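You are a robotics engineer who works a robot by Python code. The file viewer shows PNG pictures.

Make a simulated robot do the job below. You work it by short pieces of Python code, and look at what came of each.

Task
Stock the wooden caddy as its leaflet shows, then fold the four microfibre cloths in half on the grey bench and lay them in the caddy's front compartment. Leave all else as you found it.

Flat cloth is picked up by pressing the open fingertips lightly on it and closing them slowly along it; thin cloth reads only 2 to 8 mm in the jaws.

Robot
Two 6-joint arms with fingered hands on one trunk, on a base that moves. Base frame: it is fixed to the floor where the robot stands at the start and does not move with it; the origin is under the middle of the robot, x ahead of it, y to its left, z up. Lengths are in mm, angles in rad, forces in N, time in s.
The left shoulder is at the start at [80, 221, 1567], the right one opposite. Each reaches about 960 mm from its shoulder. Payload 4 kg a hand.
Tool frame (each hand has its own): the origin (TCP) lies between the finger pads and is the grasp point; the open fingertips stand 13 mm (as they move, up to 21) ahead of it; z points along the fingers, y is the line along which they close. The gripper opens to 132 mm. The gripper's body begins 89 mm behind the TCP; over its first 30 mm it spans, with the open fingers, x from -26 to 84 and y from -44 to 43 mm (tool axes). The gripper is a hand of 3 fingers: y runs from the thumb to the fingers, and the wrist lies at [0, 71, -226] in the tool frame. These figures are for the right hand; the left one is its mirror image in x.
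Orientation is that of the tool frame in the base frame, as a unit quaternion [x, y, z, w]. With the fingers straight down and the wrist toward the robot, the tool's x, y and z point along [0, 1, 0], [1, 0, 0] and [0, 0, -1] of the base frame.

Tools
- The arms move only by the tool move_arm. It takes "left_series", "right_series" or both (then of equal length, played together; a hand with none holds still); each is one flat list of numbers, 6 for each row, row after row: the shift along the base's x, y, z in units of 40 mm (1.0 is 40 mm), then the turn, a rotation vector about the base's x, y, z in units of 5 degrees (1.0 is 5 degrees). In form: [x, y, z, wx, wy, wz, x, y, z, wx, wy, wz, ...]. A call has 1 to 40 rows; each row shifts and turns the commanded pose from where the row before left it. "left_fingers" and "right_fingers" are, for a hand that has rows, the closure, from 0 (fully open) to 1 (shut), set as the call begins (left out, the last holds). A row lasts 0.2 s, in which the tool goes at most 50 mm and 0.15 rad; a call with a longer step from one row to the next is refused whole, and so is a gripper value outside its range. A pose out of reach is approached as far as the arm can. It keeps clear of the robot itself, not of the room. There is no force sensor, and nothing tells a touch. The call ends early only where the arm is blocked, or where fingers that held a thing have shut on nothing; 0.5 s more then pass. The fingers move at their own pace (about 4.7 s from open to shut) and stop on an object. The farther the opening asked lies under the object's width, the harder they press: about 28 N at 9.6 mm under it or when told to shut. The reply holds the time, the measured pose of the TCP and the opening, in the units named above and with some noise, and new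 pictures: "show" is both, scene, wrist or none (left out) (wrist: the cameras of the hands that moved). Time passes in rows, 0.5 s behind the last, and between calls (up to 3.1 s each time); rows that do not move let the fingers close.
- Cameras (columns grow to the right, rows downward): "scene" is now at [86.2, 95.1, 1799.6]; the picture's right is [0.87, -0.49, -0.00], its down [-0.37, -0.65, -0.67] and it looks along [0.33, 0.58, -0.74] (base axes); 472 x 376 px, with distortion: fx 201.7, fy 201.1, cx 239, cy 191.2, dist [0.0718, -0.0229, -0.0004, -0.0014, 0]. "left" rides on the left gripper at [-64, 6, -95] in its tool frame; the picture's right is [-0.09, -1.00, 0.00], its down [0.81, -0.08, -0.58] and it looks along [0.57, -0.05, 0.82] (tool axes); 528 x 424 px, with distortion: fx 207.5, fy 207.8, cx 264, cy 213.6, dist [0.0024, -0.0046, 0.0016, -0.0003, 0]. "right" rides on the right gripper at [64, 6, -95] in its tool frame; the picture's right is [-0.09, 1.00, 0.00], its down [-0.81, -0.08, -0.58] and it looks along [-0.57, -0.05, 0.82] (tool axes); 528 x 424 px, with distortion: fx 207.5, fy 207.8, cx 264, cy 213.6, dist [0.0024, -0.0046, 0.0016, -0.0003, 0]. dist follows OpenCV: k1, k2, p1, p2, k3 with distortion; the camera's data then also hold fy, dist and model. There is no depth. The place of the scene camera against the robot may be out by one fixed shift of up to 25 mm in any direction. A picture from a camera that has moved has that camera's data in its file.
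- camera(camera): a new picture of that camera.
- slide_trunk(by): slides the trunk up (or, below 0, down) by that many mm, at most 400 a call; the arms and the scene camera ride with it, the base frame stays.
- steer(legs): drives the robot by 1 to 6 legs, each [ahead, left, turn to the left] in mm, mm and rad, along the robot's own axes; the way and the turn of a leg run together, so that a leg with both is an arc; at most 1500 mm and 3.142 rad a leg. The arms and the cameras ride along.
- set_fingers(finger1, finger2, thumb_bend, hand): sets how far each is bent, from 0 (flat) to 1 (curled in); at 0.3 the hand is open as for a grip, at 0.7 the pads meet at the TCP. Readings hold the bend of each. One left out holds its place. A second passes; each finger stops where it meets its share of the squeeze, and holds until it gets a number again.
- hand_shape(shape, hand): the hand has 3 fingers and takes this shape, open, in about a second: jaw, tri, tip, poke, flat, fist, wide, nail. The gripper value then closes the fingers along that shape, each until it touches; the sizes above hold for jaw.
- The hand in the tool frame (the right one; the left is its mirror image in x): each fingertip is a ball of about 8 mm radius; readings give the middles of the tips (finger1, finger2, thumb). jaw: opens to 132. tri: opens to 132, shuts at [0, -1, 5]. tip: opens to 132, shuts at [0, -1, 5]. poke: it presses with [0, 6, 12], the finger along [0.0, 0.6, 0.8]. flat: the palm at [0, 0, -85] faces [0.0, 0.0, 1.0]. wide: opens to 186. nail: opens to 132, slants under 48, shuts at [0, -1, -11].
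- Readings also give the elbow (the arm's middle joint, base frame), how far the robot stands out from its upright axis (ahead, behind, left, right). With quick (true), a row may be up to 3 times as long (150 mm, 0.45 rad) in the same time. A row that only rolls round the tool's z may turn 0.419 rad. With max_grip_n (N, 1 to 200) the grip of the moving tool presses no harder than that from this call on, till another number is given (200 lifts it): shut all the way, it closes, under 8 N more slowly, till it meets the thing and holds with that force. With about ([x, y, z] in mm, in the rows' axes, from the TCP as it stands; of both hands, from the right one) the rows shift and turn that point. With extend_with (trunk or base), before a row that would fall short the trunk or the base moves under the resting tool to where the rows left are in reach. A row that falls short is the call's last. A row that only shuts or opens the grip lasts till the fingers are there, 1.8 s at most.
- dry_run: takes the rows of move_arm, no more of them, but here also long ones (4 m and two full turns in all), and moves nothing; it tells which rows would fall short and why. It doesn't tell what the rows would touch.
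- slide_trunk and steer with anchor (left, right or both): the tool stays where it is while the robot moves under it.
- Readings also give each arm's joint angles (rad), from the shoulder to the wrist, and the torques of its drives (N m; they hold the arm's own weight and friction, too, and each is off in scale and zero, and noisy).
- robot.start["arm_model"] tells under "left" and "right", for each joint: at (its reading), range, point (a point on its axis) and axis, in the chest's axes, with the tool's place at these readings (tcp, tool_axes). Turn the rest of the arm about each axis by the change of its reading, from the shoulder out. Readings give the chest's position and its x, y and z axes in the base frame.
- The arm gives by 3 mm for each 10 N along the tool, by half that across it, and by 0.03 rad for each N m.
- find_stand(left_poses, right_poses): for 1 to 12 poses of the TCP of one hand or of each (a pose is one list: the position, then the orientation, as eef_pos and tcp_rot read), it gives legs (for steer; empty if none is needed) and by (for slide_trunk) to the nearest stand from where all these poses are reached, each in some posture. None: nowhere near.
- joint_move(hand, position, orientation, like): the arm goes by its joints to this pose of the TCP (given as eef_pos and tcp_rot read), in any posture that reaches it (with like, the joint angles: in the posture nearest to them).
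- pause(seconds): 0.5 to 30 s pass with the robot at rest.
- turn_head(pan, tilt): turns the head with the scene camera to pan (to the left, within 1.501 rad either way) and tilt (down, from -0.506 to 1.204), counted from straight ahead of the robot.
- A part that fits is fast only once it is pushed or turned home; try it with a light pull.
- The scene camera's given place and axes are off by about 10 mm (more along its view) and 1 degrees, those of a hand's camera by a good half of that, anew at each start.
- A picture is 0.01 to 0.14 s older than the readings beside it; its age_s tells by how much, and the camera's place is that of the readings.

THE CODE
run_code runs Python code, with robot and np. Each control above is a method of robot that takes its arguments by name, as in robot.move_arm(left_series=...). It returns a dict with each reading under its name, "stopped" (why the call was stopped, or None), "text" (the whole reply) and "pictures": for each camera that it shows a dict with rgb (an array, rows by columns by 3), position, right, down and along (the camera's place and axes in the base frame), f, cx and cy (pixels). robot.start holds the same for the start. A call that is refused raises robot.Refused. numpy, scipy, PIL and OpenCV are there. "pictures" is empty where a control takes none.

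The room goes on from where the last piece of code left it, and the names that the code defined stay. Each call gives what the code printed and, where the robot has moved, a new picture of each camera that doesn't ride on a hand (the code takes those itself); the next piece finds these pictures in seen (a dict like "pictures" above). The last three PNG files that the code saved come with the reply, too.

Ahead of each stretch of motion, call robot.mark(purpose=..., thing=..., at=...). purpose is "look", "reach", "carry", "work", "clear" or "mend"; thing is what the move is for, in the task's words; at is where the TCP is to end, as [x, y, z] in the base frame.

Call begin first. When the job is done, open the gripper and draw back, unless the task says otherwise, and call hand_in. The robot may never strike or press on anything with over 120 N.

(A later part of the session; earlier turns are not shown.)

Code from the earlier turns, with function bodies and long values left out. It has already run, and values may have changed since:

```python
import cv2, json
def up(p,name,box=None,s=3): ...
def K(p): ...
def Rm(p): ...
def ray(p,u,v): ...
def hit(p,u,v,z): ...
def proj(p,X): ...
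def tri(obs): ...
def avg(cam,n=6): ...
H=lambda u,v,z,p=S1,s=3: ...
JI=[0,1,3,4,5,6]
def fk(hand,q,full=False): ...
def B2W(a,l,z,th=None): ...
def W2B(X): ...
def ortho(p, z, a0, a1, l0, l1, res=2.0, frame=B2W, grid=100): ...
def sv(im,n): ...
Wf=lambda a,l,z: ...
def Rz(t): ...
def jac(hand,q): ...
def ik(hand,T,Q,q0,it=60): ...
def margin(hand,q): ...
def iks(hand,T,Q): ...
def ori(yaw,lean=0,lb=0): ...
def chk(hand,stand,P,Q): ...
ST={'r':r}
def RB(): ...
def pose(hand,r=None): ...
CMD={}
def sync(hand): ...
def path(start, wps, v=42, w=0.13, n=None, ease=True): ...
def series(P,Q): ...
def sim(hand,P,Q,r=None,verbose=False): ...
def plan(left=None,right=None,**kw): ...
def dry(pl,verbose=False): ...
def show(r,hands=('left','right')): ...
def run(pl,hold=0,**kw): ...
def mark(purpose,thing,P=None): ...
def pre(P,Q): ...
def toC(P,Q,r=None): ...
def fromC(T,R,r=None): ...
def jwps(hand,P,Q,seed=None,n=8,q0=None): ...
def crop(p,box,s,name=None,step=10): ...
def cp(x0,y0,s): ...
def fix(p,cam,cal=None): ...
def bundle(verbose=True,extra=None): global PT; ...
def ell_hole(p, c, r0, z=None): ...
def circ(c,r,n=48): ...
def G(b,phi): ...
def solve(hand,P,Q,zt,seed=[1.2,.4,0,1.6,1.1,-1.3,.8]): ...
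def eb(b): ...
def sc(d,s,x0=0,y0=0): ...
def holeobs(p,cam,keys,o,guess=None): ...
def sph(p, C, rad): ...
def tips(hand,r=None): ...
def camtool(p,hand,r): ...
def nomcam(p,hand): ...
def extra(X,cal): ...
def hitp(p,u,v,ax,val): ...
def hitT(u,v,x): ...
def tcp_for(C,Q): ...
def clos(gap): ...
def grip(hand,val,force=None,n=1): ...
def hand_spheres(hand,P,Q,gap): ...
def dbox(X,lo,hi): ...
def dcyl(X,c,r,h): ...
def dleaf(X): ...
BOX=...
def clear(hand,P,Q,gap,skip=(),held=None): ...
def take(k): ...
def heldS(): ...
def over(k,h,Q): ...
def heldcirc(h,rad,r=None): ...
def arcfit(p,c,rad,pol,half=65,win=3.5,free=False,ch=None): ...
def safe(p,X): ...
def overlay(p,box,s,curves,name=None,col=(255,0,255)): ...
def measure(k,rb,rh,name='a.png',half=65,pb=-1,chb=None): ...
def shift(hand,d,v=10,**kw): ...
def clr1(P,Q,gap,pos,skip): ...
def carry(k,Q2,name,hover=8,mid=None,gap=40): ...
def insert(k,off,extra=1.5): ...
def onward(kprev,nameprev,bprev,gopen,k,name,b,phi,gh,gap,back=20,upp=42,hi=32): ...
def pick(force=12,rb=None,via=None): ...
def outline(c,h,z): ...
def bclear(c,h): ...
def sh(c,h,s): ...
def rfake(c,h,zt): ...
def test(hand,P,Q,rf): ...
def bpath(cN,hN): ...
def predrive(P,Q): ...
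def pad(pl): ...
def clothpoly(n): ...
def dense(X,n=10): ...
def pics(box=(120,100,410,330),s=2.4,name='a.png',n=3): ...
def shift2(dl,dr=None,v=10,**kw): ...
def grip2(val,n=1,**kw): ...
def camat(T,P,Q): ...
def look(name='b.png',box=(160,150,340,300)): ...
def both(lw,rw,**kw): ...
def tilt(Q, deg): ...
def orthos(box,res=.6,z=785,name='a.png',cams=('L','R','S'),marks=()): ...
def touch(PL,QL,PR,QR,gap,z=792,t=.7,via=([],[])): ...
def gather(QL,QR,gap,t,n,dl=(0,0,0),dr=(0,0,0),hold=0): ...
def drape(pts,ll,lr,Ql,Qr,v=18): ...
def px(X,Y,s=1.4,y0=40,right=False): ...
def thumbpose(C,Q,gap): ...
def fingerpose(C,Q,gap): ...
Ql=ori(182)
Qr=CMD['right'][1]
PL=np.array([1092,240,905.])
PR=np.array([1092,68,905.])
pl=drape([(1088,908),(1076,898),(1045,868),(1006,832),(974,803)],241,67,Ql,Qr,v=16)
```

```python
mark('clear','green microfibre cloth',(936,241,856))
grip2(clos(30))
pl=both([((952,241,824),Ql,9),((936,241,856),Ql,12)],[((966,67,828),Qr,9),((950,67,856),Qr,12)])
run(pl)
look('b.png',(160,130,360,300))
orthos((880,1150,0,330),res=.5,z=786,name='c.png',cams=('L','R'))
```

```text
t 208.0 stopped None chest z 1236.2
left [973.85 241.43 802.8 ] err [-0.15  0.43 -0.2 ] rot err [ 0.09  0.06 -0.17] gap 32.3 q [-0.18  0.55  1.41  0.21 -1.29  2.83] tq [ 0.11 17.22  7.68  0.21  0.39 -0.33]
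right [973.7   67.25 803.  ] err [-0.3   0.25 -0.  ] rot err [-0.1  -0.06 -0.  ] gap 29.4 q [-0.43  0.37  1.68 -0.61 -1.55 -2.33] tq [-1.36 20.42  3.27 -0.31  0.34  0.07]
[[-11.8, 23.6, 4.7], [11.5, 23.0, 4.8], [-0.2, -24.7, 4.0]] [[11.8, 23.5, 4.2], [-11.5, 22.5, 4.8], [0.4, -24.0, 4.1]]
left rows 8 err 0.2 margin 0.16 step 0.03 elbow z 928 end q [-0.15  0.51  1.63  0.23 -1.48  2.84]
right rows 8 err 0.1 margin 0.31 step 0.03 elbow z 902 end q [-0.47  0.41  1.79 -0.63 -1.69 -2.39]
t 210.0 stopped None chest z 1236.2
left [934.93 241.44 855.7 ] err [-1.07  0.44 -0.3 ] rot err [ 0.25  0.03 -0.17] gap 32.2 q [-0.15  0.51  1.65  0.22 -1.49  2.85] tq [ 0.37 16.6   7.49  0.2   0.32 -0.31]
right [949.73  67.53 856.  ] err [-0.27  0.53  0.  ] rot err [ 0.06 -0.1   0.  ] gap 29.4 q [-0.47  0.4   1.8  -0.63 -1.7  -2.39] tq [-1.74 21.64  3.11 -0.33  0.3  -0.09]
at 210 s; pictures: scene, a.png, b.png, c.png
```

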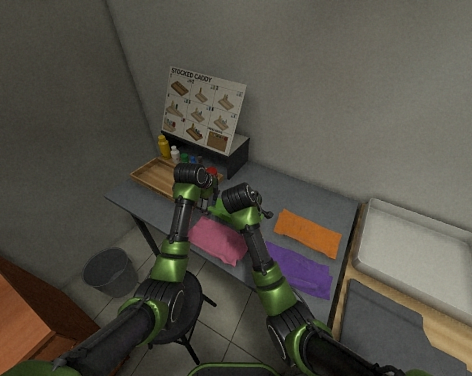

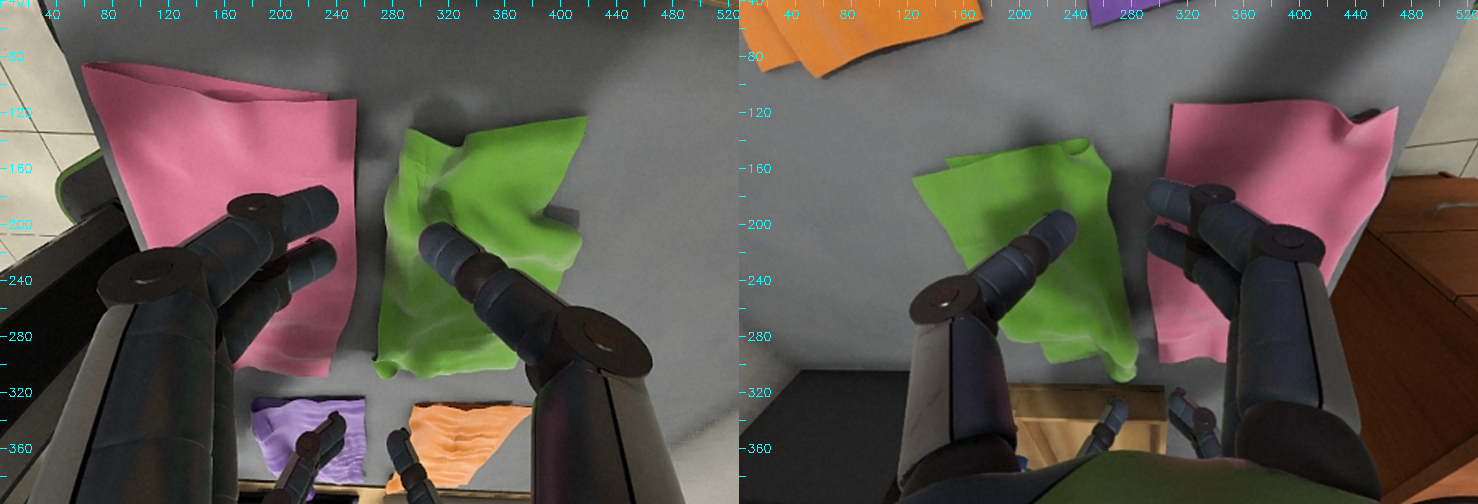

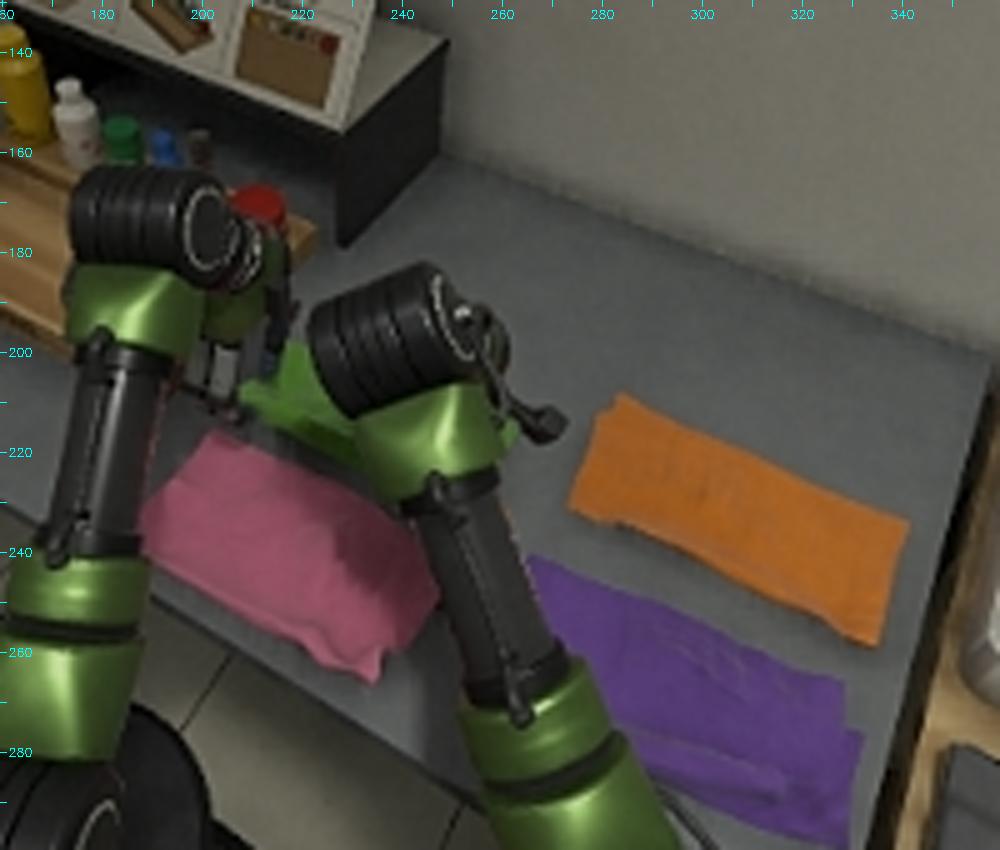

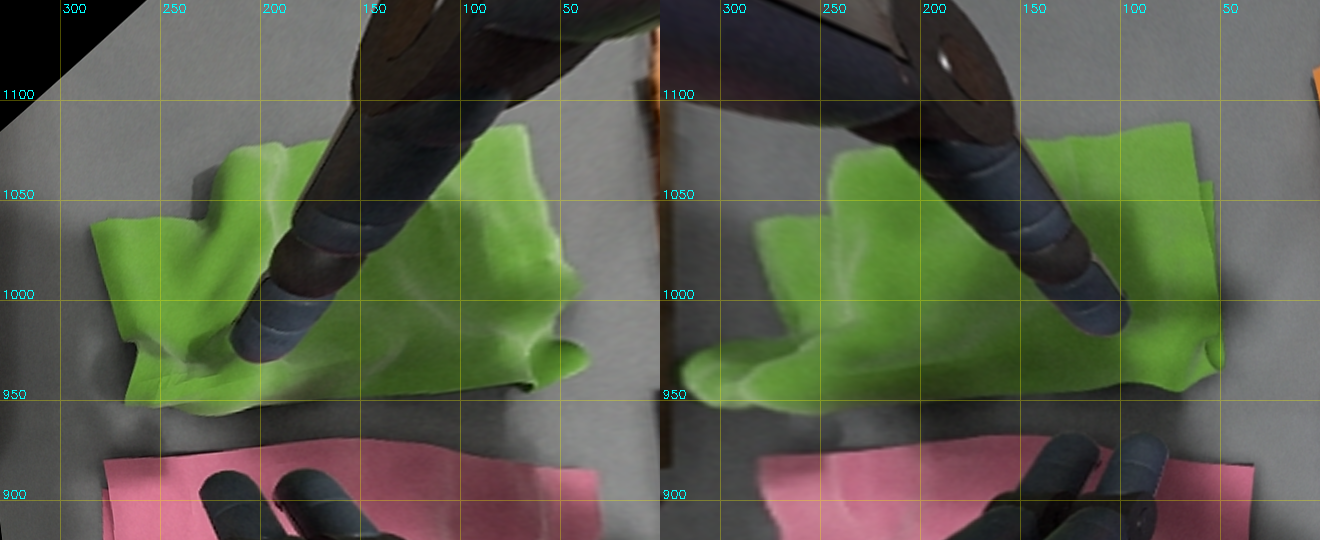

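```python
ST['L']=avg('left',8);ST['R']=avg('right',8)
def enh(im,g=1.8):
    f=im.astype(float); m=cv2.GaussianBlur(f,(0,0),25); return np.clip(m+(f-m)*g+10,0,255).astype(np.uint8)
sv(np.vstack([np.hstack([enh(crop(ST['L'],(260,90,380,210),6)),enh(crop(ST['R'],(200,115,320,235),6))]),np.hstack([enh(crop(ST['R'],(200,250,320,330),6)),enh(crop(ST['L'],(250,250,370,330),6))])]),'a.png')
crop(ST['S'],(195,190,235,225),20,'b.png');
```

```text
at 210 s; pictures: a.png, b.png
```

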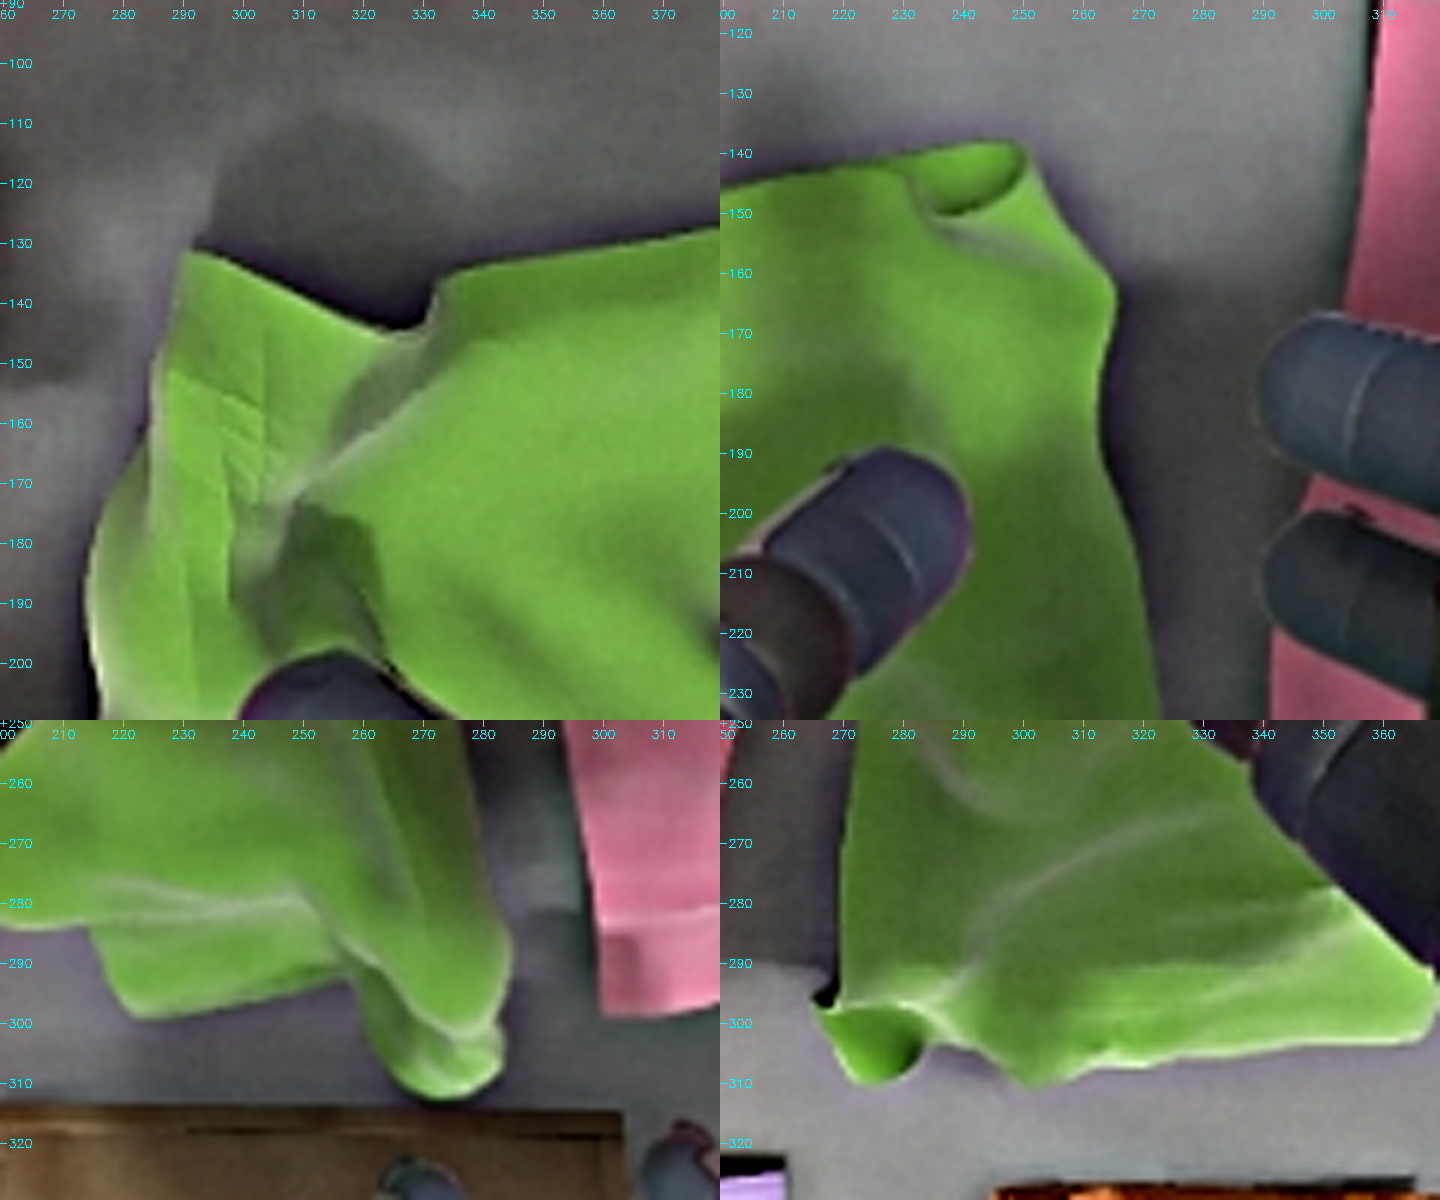

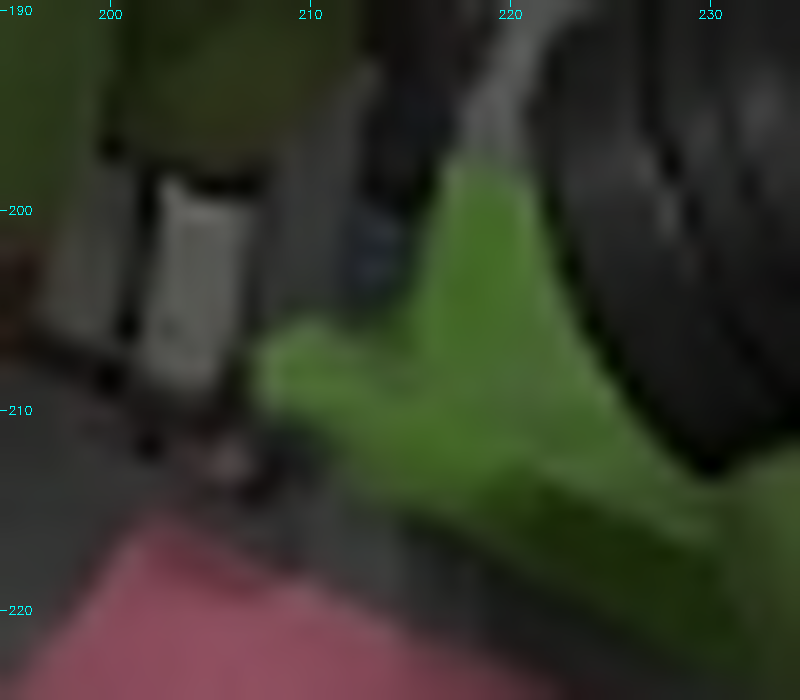

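```python
def minlean(hand,P,tz,yaws=(180,),m0=.05):
    rf=dict(ST['r']); c=np.array(rf['chest position'],float); c[2]=tz; rf['chest position']=c
    for lean in range(0,60,3):
        best=None
        for yaw in yaws:
          for lb in ([0] if lean==0 else range(0,121,15)):
            q,e=ik(hand,*toC(P,ori(yaw,lean,lb),rf),ST['r'][hand+'_joint angles'],it=40)
            if e<.5 and margin(hand,q)>m0 and q[3]>.25:
                el=fromC(jac(hand,q)[3][2],np.eye(3),rf)[0]
                if best is None or q[3]>best[0]: best=(q[3],lean,lb,yaw,q[JI].round(2),el.round())
        if best: return best[1:]
for tz in (1180,1236,1262):
    for h,P in [('right',(1050,395,945)),('right',(1040,395,905)),('right',(955,395,812)),('left',(1050,565,945)),('left',(1040,565,905)),('left',(955,565,812))]:
        print(tz,h,P,minlean(h,P,tz))
```

```text
1180 right (1050, 395, 945) (30, 75, 180, array([-0.53,  1.32,  0.38, -0.63, -0.95, -1.71]), array([ 785.,  -13., 1124.]))
1180 right (1040, 395, 905) (30, 75, 180, array([-0.54,  1.25,  0.41, -0.65, -0.93, -1.67]), array([ 779.,  -15., 1099.]))
1180 right (955, 395, 812) (24, 75, 180, array([-0.66,  1.13,  0.43, -0.73, -1.  , -1.57]), array([ 736.,  -10., 1053.]))
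1180 left (1050, 565, 945) (24, 45, 180, array([ 0.17,  1.25,  0.53,  0.55, -0.88,  2.17]), array([ 658.,  279., 1098.]))
1180 left (1040, 565, 905) (21, 45, 180, array([ 0.18,  1.26,  0.41,  0.58, -0.84,  2.12]), array([ 656.,  283., 1102.]))
1180 left (955, 565, 812) (9, 45, 180, array([ 0.27,  1.09,  0.55,  0.57, -1.03,  2.15]), array([ 622.,  292., 1042.]))
1236 right (1050, 395, 945) (33, 75, 180, array([-0.53,  1.2 ,  0.44, -0.66, -0.87, -1.63]), array([ 782.,  -22., 1137.]))
1236 right (1040, 395, 905) (33, 75, 180, array([-0.54,  1.18,  0.37, -0.73, -0.8 , -1.54]), array([ 777.,  -22., 1129.]))
1236 right (955, 395, 812) (30, 75, 180, array([-0.65,  1.03,  0.43, -0.83, -0.85, -1.39]), array([ 732.,  -23., 1075.]))
1236 left (1050, 565, 945) (24, 45, 180, array([ 0.17,  1.24,  0.39,  0.62, -0.75,  2.05]), array([ 657.,  279., 1150.]))
1236 left (1040, 565, 905) (24, 45, 180, array([ 0.18,  1.18,  0.4 ,  0.67, -0.72,  2.  ]), array([ 650.,  277., 1127.]))
1236 left (955, 565, 812) (12, 45, 180, array([ 0.27,  1.05,  0.45,  0.65, -0.88,  2.02]), array([ 618.,  288., 1083.]))
1262 right (1050, 395, 945) (33, 75, 180, array([-0.53,  1.25,  0.27, -0.74, -0.77, -1.52]), array([ 784.,  -18., 1179.]))
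1262 right (1040, 395, 905) (36, 75, 180, array([-0.54,  1.12,  0.39, -0.77, -0.74, -1.46]), array([ 774.,  -28., 1134.]))
1262 right (955, 395, 812) (33, 75, 180, array([-0.65,  1.02,  0.34, -0.93, -0.76, -1.23]), array([ 732.,  -24., 1099.]))
1262 left (1050, 565, 945) (27, 45, 180, array([ 0.17,  1.15,  0.48,  0.65, -0.71,  2.01]), array([ 650.,  272., 1142.]))
1262 left (1040, 565, 905) (27, 45, 180, array([ 0.18,  1.11,  0.44,  0.72, -0.66,  1.92]), array([ 644.,  271., 1128.]))
1262 left (955, 565, 812) (15, 60, 180, array([ 0.25,  1.01,  0.46,  0.61, -0.79,  1.99]), array([ 618.,  278., 1094.]))
at 210 s; pictures: none, as the robot has not moved
```

```python
Ql=ori(180);Qr=tilt(ori(180),.7)
PL=np.array([958,236,799.5]);PR=np.array([970.5,78,793.8])
pl=both([(PL+[-3,0,26],Ql,14),(PL,Ql,8)],[(PR+[-2,0,24],Qr,14),(PR,Qr,6)])
mark('reach','green microfibre cloth',PL)
run(pl,left_fingers=clos(38),right_fingers=clos(40),max_grip_n=200)
print(tips('left').round(1),tips('right').round(1))
pics()
```

```text
left rows 9 err 0.2 margin 0.16 step 0.04 elbow z 927 end q [-0.17  0.51  1.46  0.24 -1.31  2.79]
right rows 9 err 0.2 margin 0.31 step 0.05 elbow z 907 end q [-0.41  0.42  1.59 -0.54 -1.57 -2.31]
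t 212.2 stopped None chest z 1236.2
left [957.27 235.65 799.3 ] err [-0.73 -0.35 -0.2 ] rot err [-0.03  0.25  0.08] gap 38.7 q [-0.17  0.5   1.48  0.23 -1.32  2.8 ] tq [ 0.02 15.91  7.55  0.26  0.46 -0.38]
right [970.12  78.07 795.5 ] err [-0.38  0.07  1.7 ] rot err [-0.09  0.06  0.08] gap 38.4 q [-0.41  0.41  1.61 -0.54 -1.58 -2.32] tq [-1.83 20.07  2.16 -0.1   0.29 -0.13]
[[930.1 247.6 794.1]
 [930.4 223.9 794. ]
 [985.2 235.9 795.2]] [[942.   65.7 790.5]
 [941.9  89.8 789.8]
 [999.2  77.6 791.4]]
at 212 s; pictures: scene, a.png
```

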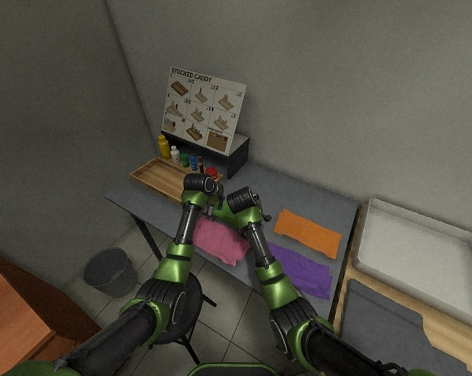

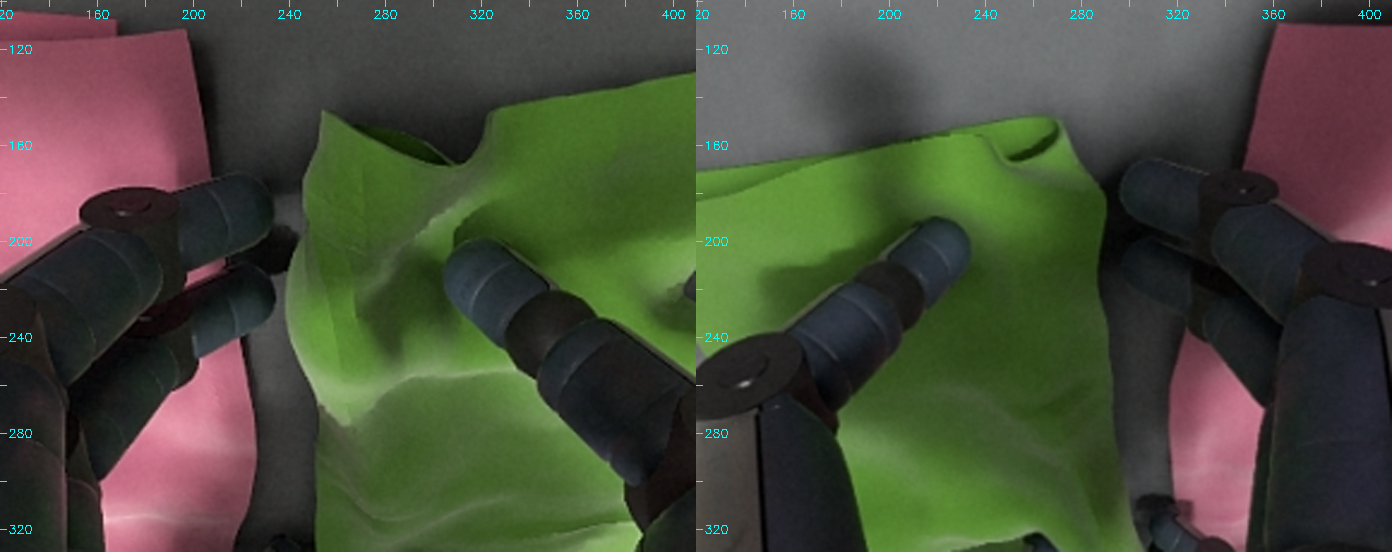

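```python
grip2(1.0,max_grip_n=200)
pics()
```

```text
t 214.8 stopped None chest z 1236.2
left [957.53 235.76 799.5 ] err [-0.47 -0.24  0.  ] rot err [-0.03  0.25  0.08] gap 0.0 q [-0.17  0.5   1.48  0.23 -1.32  2.8 ] tq [ 0.03 16.03  7.28  0.2   0.24 -0.3 ]
right [969.68  78.05 794.5 ] err [-0.82  0.05  0.7 ] rot err [-0.06  0.22  0.08] gap 5.4 q [-0.41  0.41  1.61 -0.54 -1.58 -2.32] tq [-0.92 21.66  2.93 -0.25  0.33  0.  ]
[[-12.2, 6.4, 4.9], [12.2, 6.4, 5.7], [0.2, -6.1, 5.6]] [[11.8, -0.8, 3.9], [-11.7, -1.8, 3.6], [-0.3, -14.6, 2.0]]
at 215 s; pictures: scene, a.png
```

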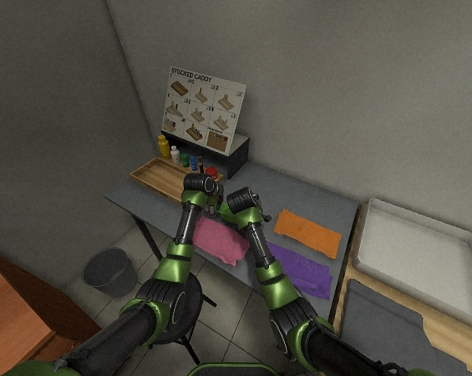

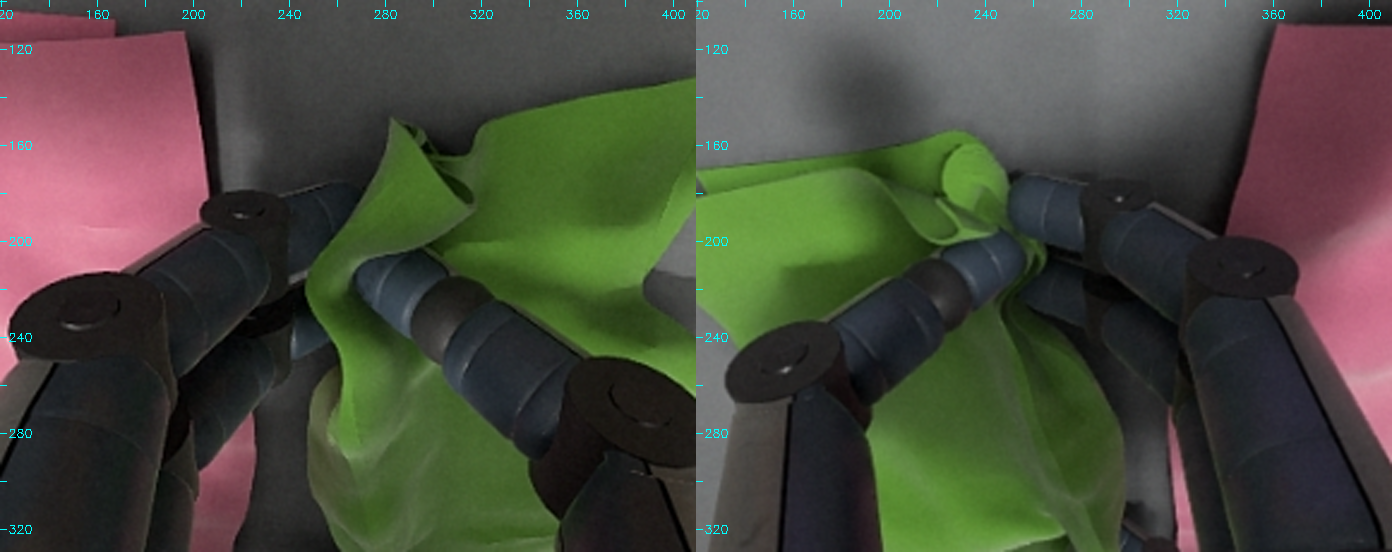

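```python
Ql=ori(180);Qr=ori(180)
pl=both([((962,236,815),Ql,8),((975,235,850),Ql,11)],[((972,78,812),Qr,8),((982,79,850),Qr,11)])
mark('carry','green microfibre cloth',(955,556,812))
run(pl)
print(ST['r']['left_fingertips'],ST['r']['right_fingertips'])
look('b.png',(160,130,360,300))
```

```text
left rows 7 err 0.1 margin 0.18 step 0.02 elbow z 927 end q [-0.18  0.59  1.47  0.23 -1.4   2.82]
right rows 7 err 0.1 margin 0.34 step 0.02 elbow z 909 end q [-0.4   0.49  1.65 -0.55 -1.66 -2.39]
t 216.8 stopped None chest z 1236.2
left [974.44 235.28 850.2 ] err [-0.56  0.28  0.2 ] rot err [-0.03  0.25  0.08] gap 0.0 q [-0.19  0.59  1.49  0.22 -1.41  2.83] tq [ 0.56 17.02  7.36  0.28  0.3  -0.39]
right [981.65  78.51 849.9 ] err [-0.35 -0.49 -0.1 ] rot err [-0.1  -0.06  0.18] gap 5.4 q [-0.4   0.48  1.67 -0.55 -1.67 -2.4 ] tq [-0.87 23.6   2.63 -0.26  0.36 -0.13]
[[-12.2, 6.4, 4.9], [12.2, 6.4, 5.7], [0.2, -6.4, 3.7]] [[11.8, -0.8, 3.9], [-11.7, -1.8, 3.6], [-0.3, -14.6, 2.0]]
at 217 s; pictures: scene, a.png, b.png
```

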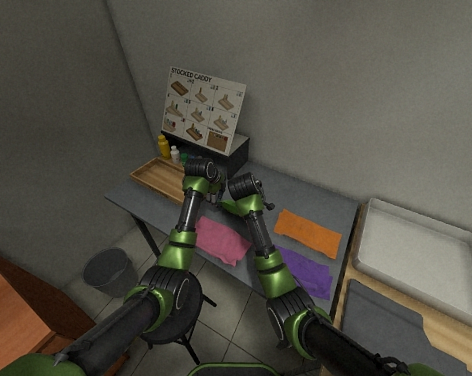

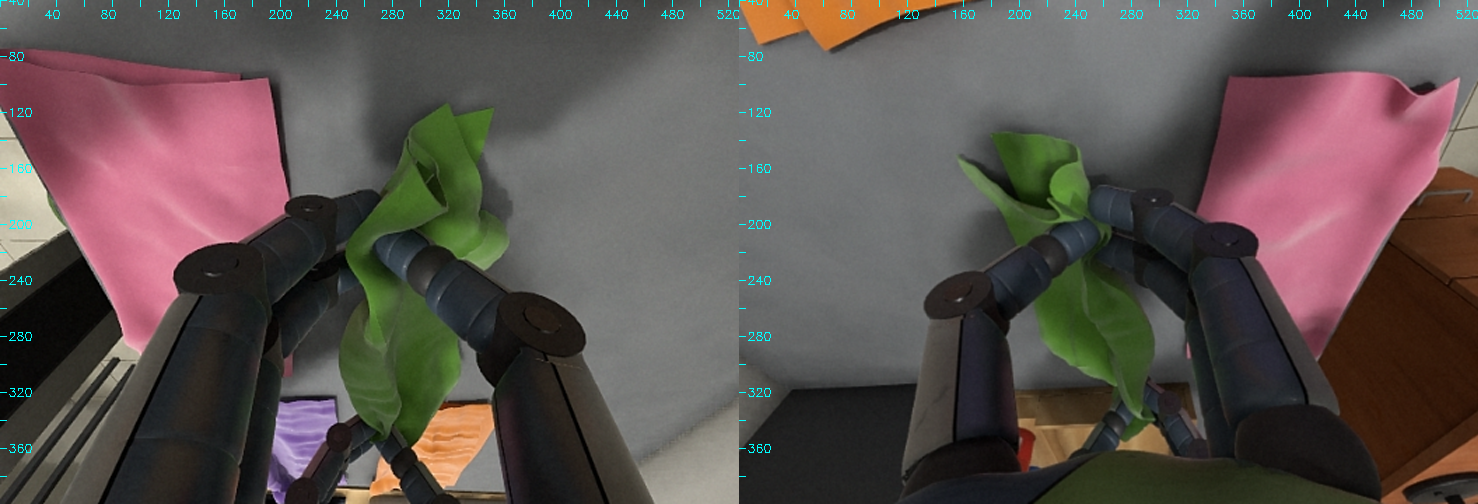

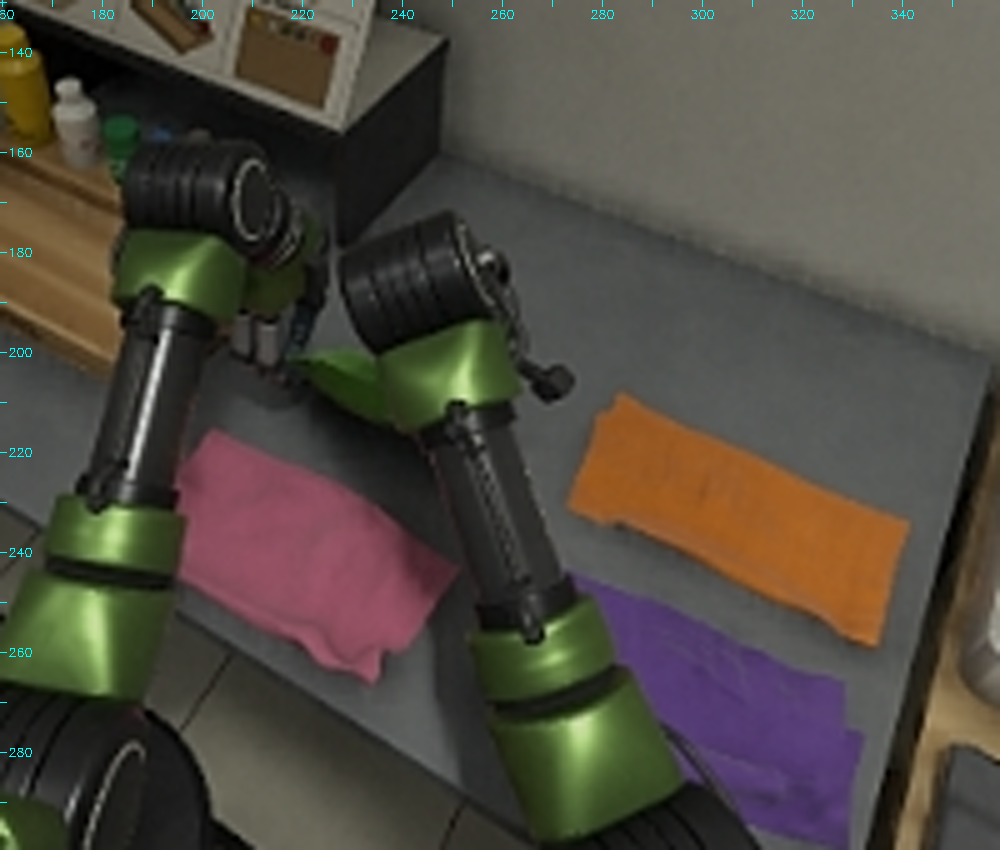

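```python
QLh=ori(180,28,48);QRh=ori(180,37,72);QLe=ori(180,18,55);QRe=ori(180,33,76)
lw=[((1005,242,905),ori(180,4,48),18),((1030,300,942),ori(180,12,48),26),((1042,470,944),ori(180,24,48),36),((1045,562,935),QLh,28)]
rw=[((1002,78,905),ori(180,5,72),18),((1024,134,942),ori(180,14,72),26),((1036,304,944),ori(180,30,72),36),((1039,396,935),QRh,28)]
pl=both(lw,rw)
for h in pl: clear(h,*pl[h],4)
print(np.round(np.linalg.norm(pl['left'][0]-pl['right'][0],axis=1)))
print(robot.dry_run(**{h+'_series':series(*pl[h]) for h in pl})['text'][:600])
```

```text
left rows 16 err 0.1 margin 0.17 step 0.13 elbow z 947 end q [ 0.17  1.08  0.66  0.56 -0.79  2.1 ]
right rows 16 err 0.1 margin 0.30 step 0.16 elbow z 923 end q [-0.55  1.07  0.66 -0.7  -0.89 -1.61]
{}
{}
[156. 157. 158. 160. 163. 163. 161. 161. 160. 160. 161. 162. 164. 164. 165. 166. 166.]
every row is in reach
left fingertips at the last pose, as now bent (base frame): [[724.0, 942.0, 933.0], [735.0, 923.0, 924.0], [740.0, 936.0, 933.0]]
right fingertips at the last pose, as now bent (base frame): [[800.0, 770.0, 926.0], [792.0, 788.0, 940.0], [808.0, 782.0, 937.0]]
at 217 s; pictures: scene
```

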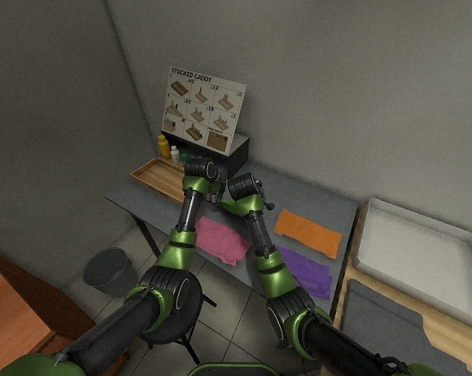

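```python
run(pl)
print(ST['r']['left_fingertips'],ST['r']['right_fingertips'])
look('b.png',(110,120,290,270))
```

```text
t 221.3 stopped None chest z 1236.2
left [1044.63  562.09  934.9 ] err [-0.37  0.09 -0.1 ] rot err [ 0.11 -0.21 -0.2 ] gap 0.0 q [ 0.16  1.05  0.73  0.54 -0.81  2.12] tq [ 0.94 23.65  8.16 -0.08  0.74 -0.49]
right [1038.61  395.7   935.5 ] err [-0.39 -0.3   0.5 ] rot err [-0.23  0.18  0.1 ] gap 5.3 q [-0.55  1.04  0.73 -0.67 -0.92 -1.64] tq [-0.72 33.54  3.24 -0.41  0.42  0.01]
[[-12.2, 6.4, 4.9], [12.2, 6.4, 5.7], [0.2, -6.4, 3.7]] [[11.8, -0.8, 3.9], [-11.7, -1.8, 3.6], [-0.3, -14.6, 2.0]]
at 221 s; pictures: scene, a.png, b.png
```

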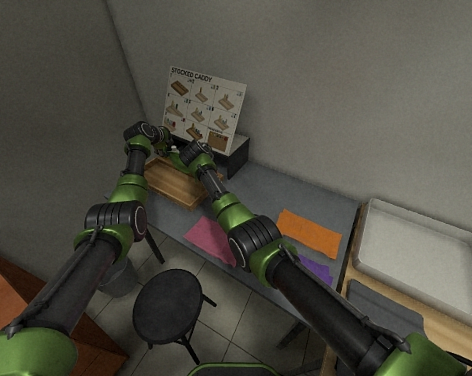

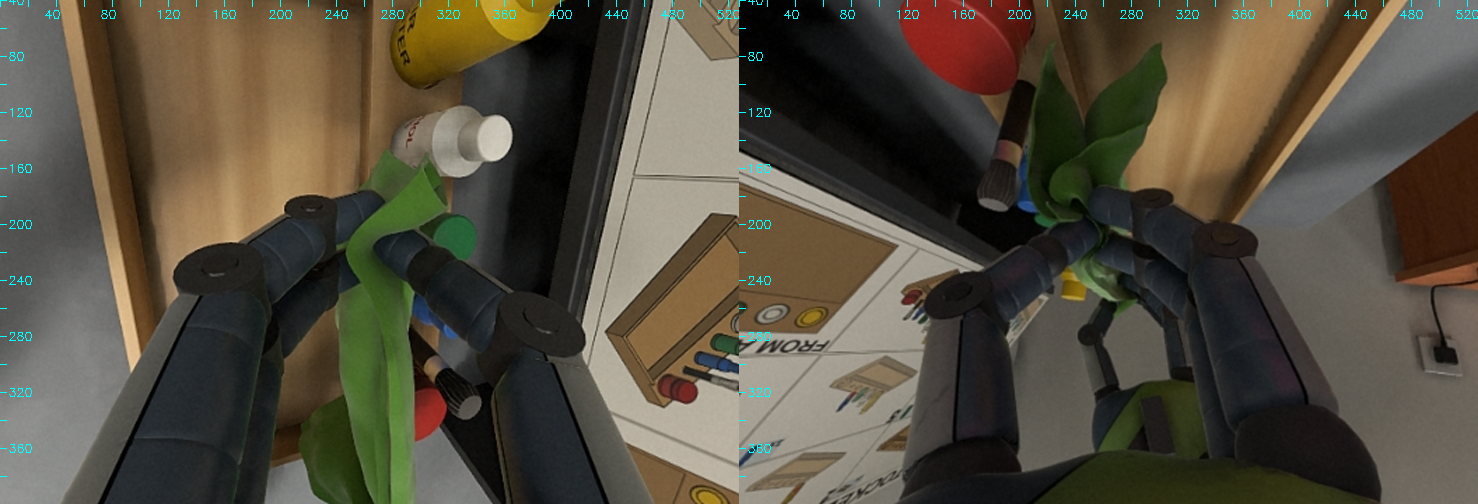

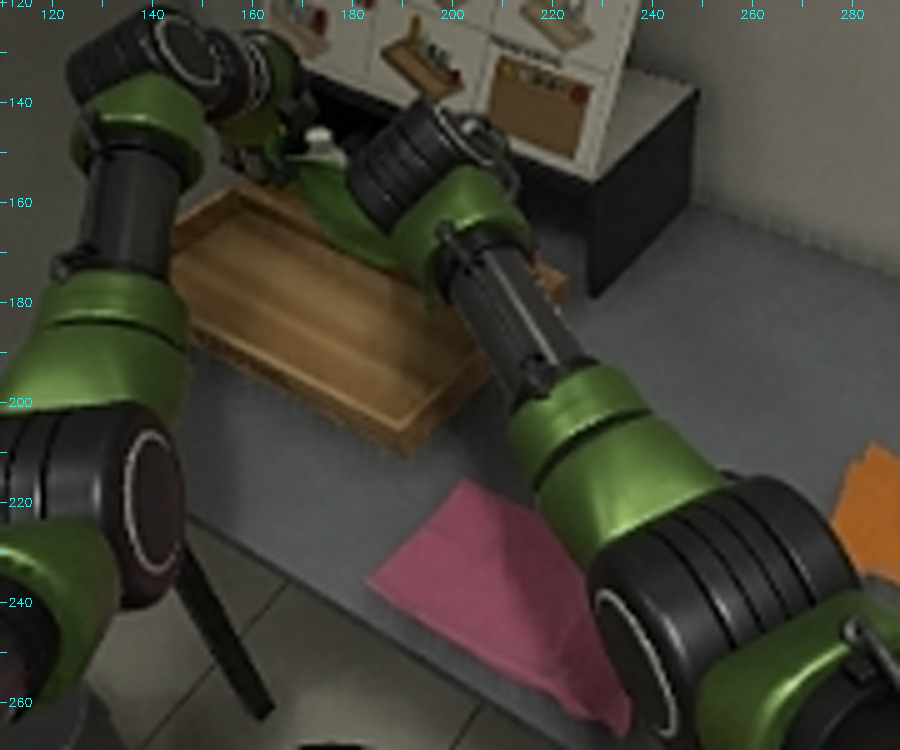

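```python
L=fix(ST['L'],'left');R=fix(ST['R'],'right');S=fix(ST['S'],'scene')
def onsph(p,u,v,C,rad):
    d=ray(p,u,v);o=np.array(p['position']);c=B2W(*C);b=d@(c-o);D=b*b-((c-o)@(c-o)-rad*rad)
    return W2B(o+d*(b+np.sqrt(max(D,0)))).round()
for uv in[(222,69),(300,70)]: print([onsph(R,*uv,(1046,397,932),r) for r in(95,110)])
for uv in[(277,146),(306,153)]: print([onsph(L,*uv,(1046,564,932),r) for r in(80,95)])
sv(np.hstack([crop(ST['L'],(200,130,360,424),3.2),crop(ST['R'],(180,40,340,334),3.2)]),'a.png')
crop(ST['S'],(150,140,220,210),12,'b.png');
```

```text
[array([1079.,  379.,  845.]), array([1086.,  390.,  830.])]
[array([1026.,  385.,  840.]), array([1026.,  397.,  824.])]
[array([1076.,  600.,  867.]), array([1083.,  601.,  853.])]
[array([1097.,  595.,  879.]), array([1105.,  596.,  865.])]
at 221 s; pictures: a.png, b.png
```

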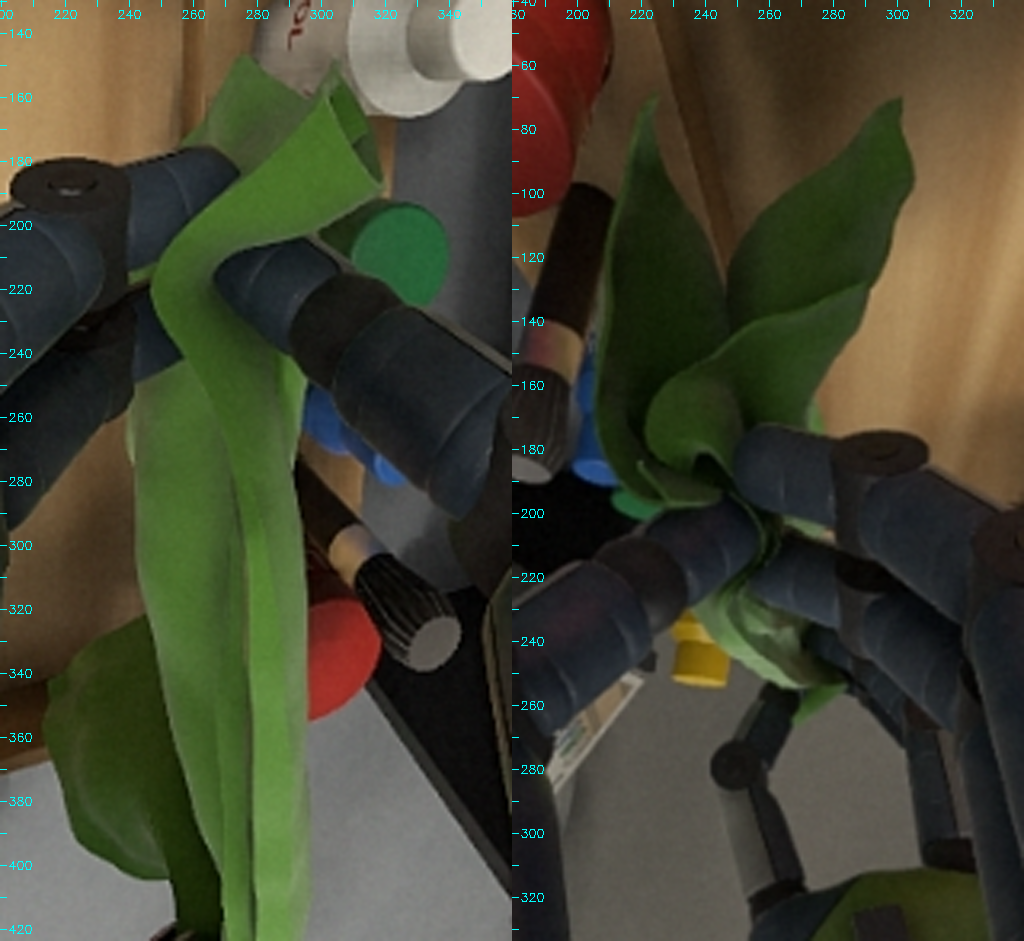

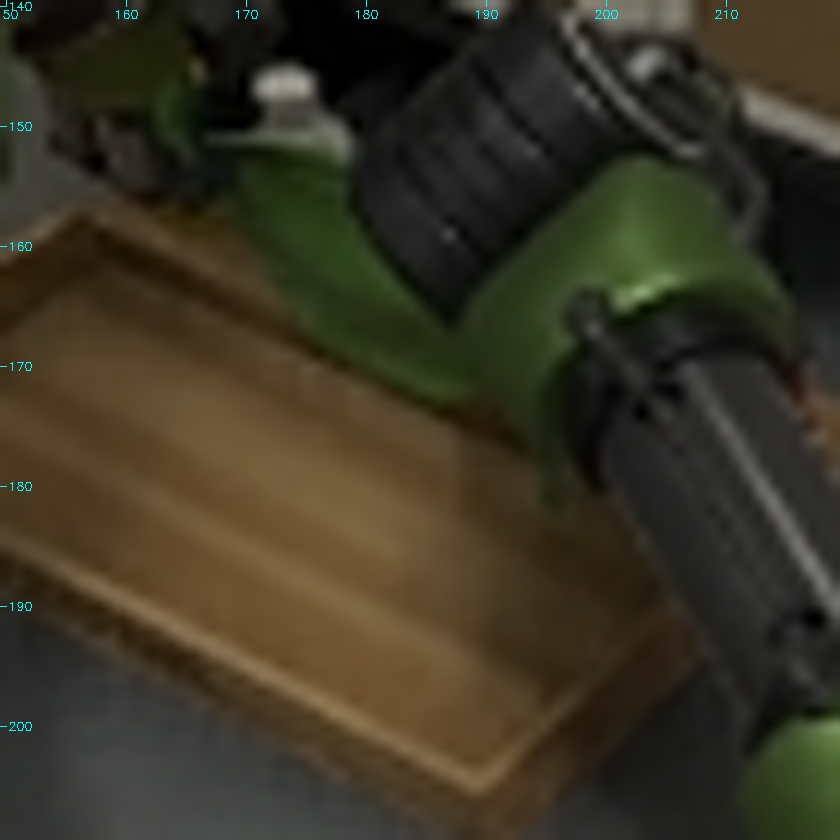

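```python
lw=[((1048,563,905),QLh,14),((1020,563,880),ori(180,25,50),16),((988,563,848),ori(180,21,52),16),((962,563,812),QLe,12)]
rw=[((1044,396,908),QRh,14),((1014,396,888),ori(180,36,73),16),((978,396,856),ori(180,34,75),16),((952,396,814),QRe,12)]
pl=both(lw,rw)
for h in pl: clear(h,*pl[h],30)
print([k for k in BOX], BOX)
```

```text
left rows 13 err 0.2 margin 0.51 step 0.08 elbow z 1038 end q [ 0.24  0.92  0.7   0.57 -0.87  2.06]
right rows 13 err 0.2 margin 0.52 step 0.05 elbow z 1043 end q [-0.65  0.94  0.6  -0.79 -0.87 -1.42]
{'wallF': (-10, 13, 'finger'), 'bench': (9, 13, 'finger')}
{'wallF': (-10, 12, 'finger'), 'bench': (9, 13, 'finger'), 'wallR': (18, 13, 'finger')}
['shelf', 'sideR', 'sideL', 'block', 'wallF', 'wallR', 'wallL', 'bench', 'wall', 'wood', 'tray'] {'shelf': ([1172, 303, 900], [1360, 725, 922]), 'sideR': ([1172, 303, 783], [1360, 316, 922]), 'sideL': ([1172, 712, 783], [1360, 725, 922]), 'block': ([1084, 335, 783], [1164, 714, 812]), 'wallF': ([912, 335, 783], [923, 716, 819]), 'wallR': ([912, 335, 783], [1090, 343, 819]), 'wallL': ([912, 707, 783], [1090, 716, 819]), 'bench': ([765, -280, 753], [1365, 780, 783]), 'wall': ([1370, -2000, 0], [1500, 2000, 3000]), 'wood': ([672, -2000, 740], [1370, -292, 797]), 'tray': ([1030, -700, 750], [1370, -305, 865])}
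at 221 s; pictures: none, as the robot has not moved
```

```python
def wallclr(hand,P,Q,gap):
    S=hand_spheres(hand,np.array(P,float),Q,gap); return (dbox(S[:,:3],*BOX['wallF'])-S[:,3]).min(), (S[:,2]-S[:,3]).min()
for h,l,opts in(('left',563,[(18,55),(16,80),(18,100),(24,110)]),('right',396,[(33,76),(33,90),(36,100),(40,105)])):
    for o in opts:
        for a,z in((955,814),(962,814),(968,812),(955,822)):
            Q=ori(180,*o);q,e=ik(h,*toC((a,l,z),Q),ST['r'][h+'_joint angles'])
            print(h,o,a,z,'e%.1f el%.2f'%(e,q[3]),np.round(wallclr(h,(a,l,z),Q,22),0))
```

```text
left (18, 55) 955 814 e0.0 el0.75 [-10. 794.]
left (18, 55) 962 814 e0.1 el0.70 [ -7. 794.]
left (18, 55) 968 812 e0.1 el0.65 [ -2. 792.]
left (18, 55) 955 822 e0.0 el0.78 [ -5. 802.]
left (16, 80) 955 814 e0.1 el0.61 [ -9. 797.]
left (16, 80) 962 814 e0.2 el0.53 [ -3. 797.]
left (16, 80) 968 812 e0.1 el0.43 [  0. 795.]
left (16, 80) 955 822 e0.1 el0.64 [ -3. 805.]
left (18, 100) 955 814 e0.1 el0.44 [ -6. 798.]
left (18, 100) 962 814 e0.3 el0.21 [ -0. 798.]
left (18, 100) 968 812 e5.0 el0.30 [  3. 796.]
left (18, 100) 955 822 e0.0 el0.49 [ -1. 806.]
left (24, 110) 955 814 e0.1 el0.33 [ -4. 798.]
left (24, 110) 962 814 e3.4 el0.15 [  1. 798.]
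left (24, 110) 968 812 e11.2 el0.33 [  5. 796.]
left (24, 110) 955 822 e0.1 el0.41 [ -0. 806.]
right (33, 76) 955 814 e0.1 el0.59 [-10. 792.]
right (33, 76) 962 814 e0.2 el0.55 [ -7. 792.]
right (33, 76) 968 812 e0.0 el0.49 [ -4. 790.]
right (33, 76) 955 822 e0.1 el0.62 [ -8. 800.]
right (33, 90) 955 814 e0.1 el0.55 [ -8. 795.]
right (33, 90) 962 814 e0.2 el0.50 [ -5. 795.]
right (33, 90) 968 812 e0.0 el0.43 [  0. 793.]
right (33, 90) 955 822 e0.1 el0.59 [ -4. 803.]
right (36, 100) 955 814 e0.2 el0.54 [ -8. 796.]
right (36, 100) 962 814 e0.0 el0.48 [ -3. 796.]
right (36, 100) 968 812 e0.1 el0.40 [  2. 794.]
right (36, 100) 955 822 e0.1 el0.58 [ -3. 804.]
right (40, 105) 955 814 e0.0 el0.56 [ -7. 797.]
right (40, 105) 962 814 e0.0 el0.50 [ -1. 797.]
right (40, 105) 968 812 e0.1 el0.43 [  3. 795.]
right (40, 105) 955 822 e0.2 el0.60 [ -2. 805.]
at 221 s; pictures: none, as the robot has not moved
```

```python
QLe=ori(180,18,78);QRe=ori(180,34,90)
lw=[((1048,563,905),QLh,14),((1020,563,880),ori(180,25,55),16),((992,563,848),ori(180,21,65),16),((970,563,821),QLe,12)]
rw=[((1044,396,908),QRh,14),((1014,396,888),ori(180,36,76),16),((984,396,856),ori(180,35,84),16),((964,396,826),QRe,12)]
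pl=both(lw,rw)
for h in pl: clear(h,*pl[h],22)
run(pl)
look('b.png',(110,120,290,270))
```

```text
left rows 12 err 0.2 margin 0.51 step 0.07 elbow z 1063 end q [ 0.19  1.01  0.57  0.4  -0.85  2.14]
right rows 12 err 0.2 margin 0.52 step 0.05 elbow z 1053 end q [-0.59  0.97  0.59 -0.57 -0.84 -1.56]
{'wallF': (6, 12, 'finger'), 'bench': (20, 12, 'finger')}
{'wallF': (4, 12, 'finger'), 'bench': (24, 12, 'finger'), 'wallR': (25, 12, 'finger')}
t 224.2 stopped None chest z 1236.2
left [969.49 562.8  820.6 ] err [-0.51 -0.2  -0.4 ] rot err [ 0.11 -0.2   0.04] gap 0.0 q [ 0.19  0.97  0.64  0.39 -0.88  2.16] tq [ 1.1  23.89  7.94  0.04  0.78 -0.58]
right [963.65 395.34 826.6 ] err [-0.35 -0.66  0.6 ] rot err [-0.06  0.03 -0.1 ] gap 5.3 q [-0.59  0.94  0.65 -0.56 -0.87 -1.58] tq [ 0.34 32.26  3.57 -0.28  0.25 -0.16]
at 224 s; pictures: scene, a.png, b.png
```

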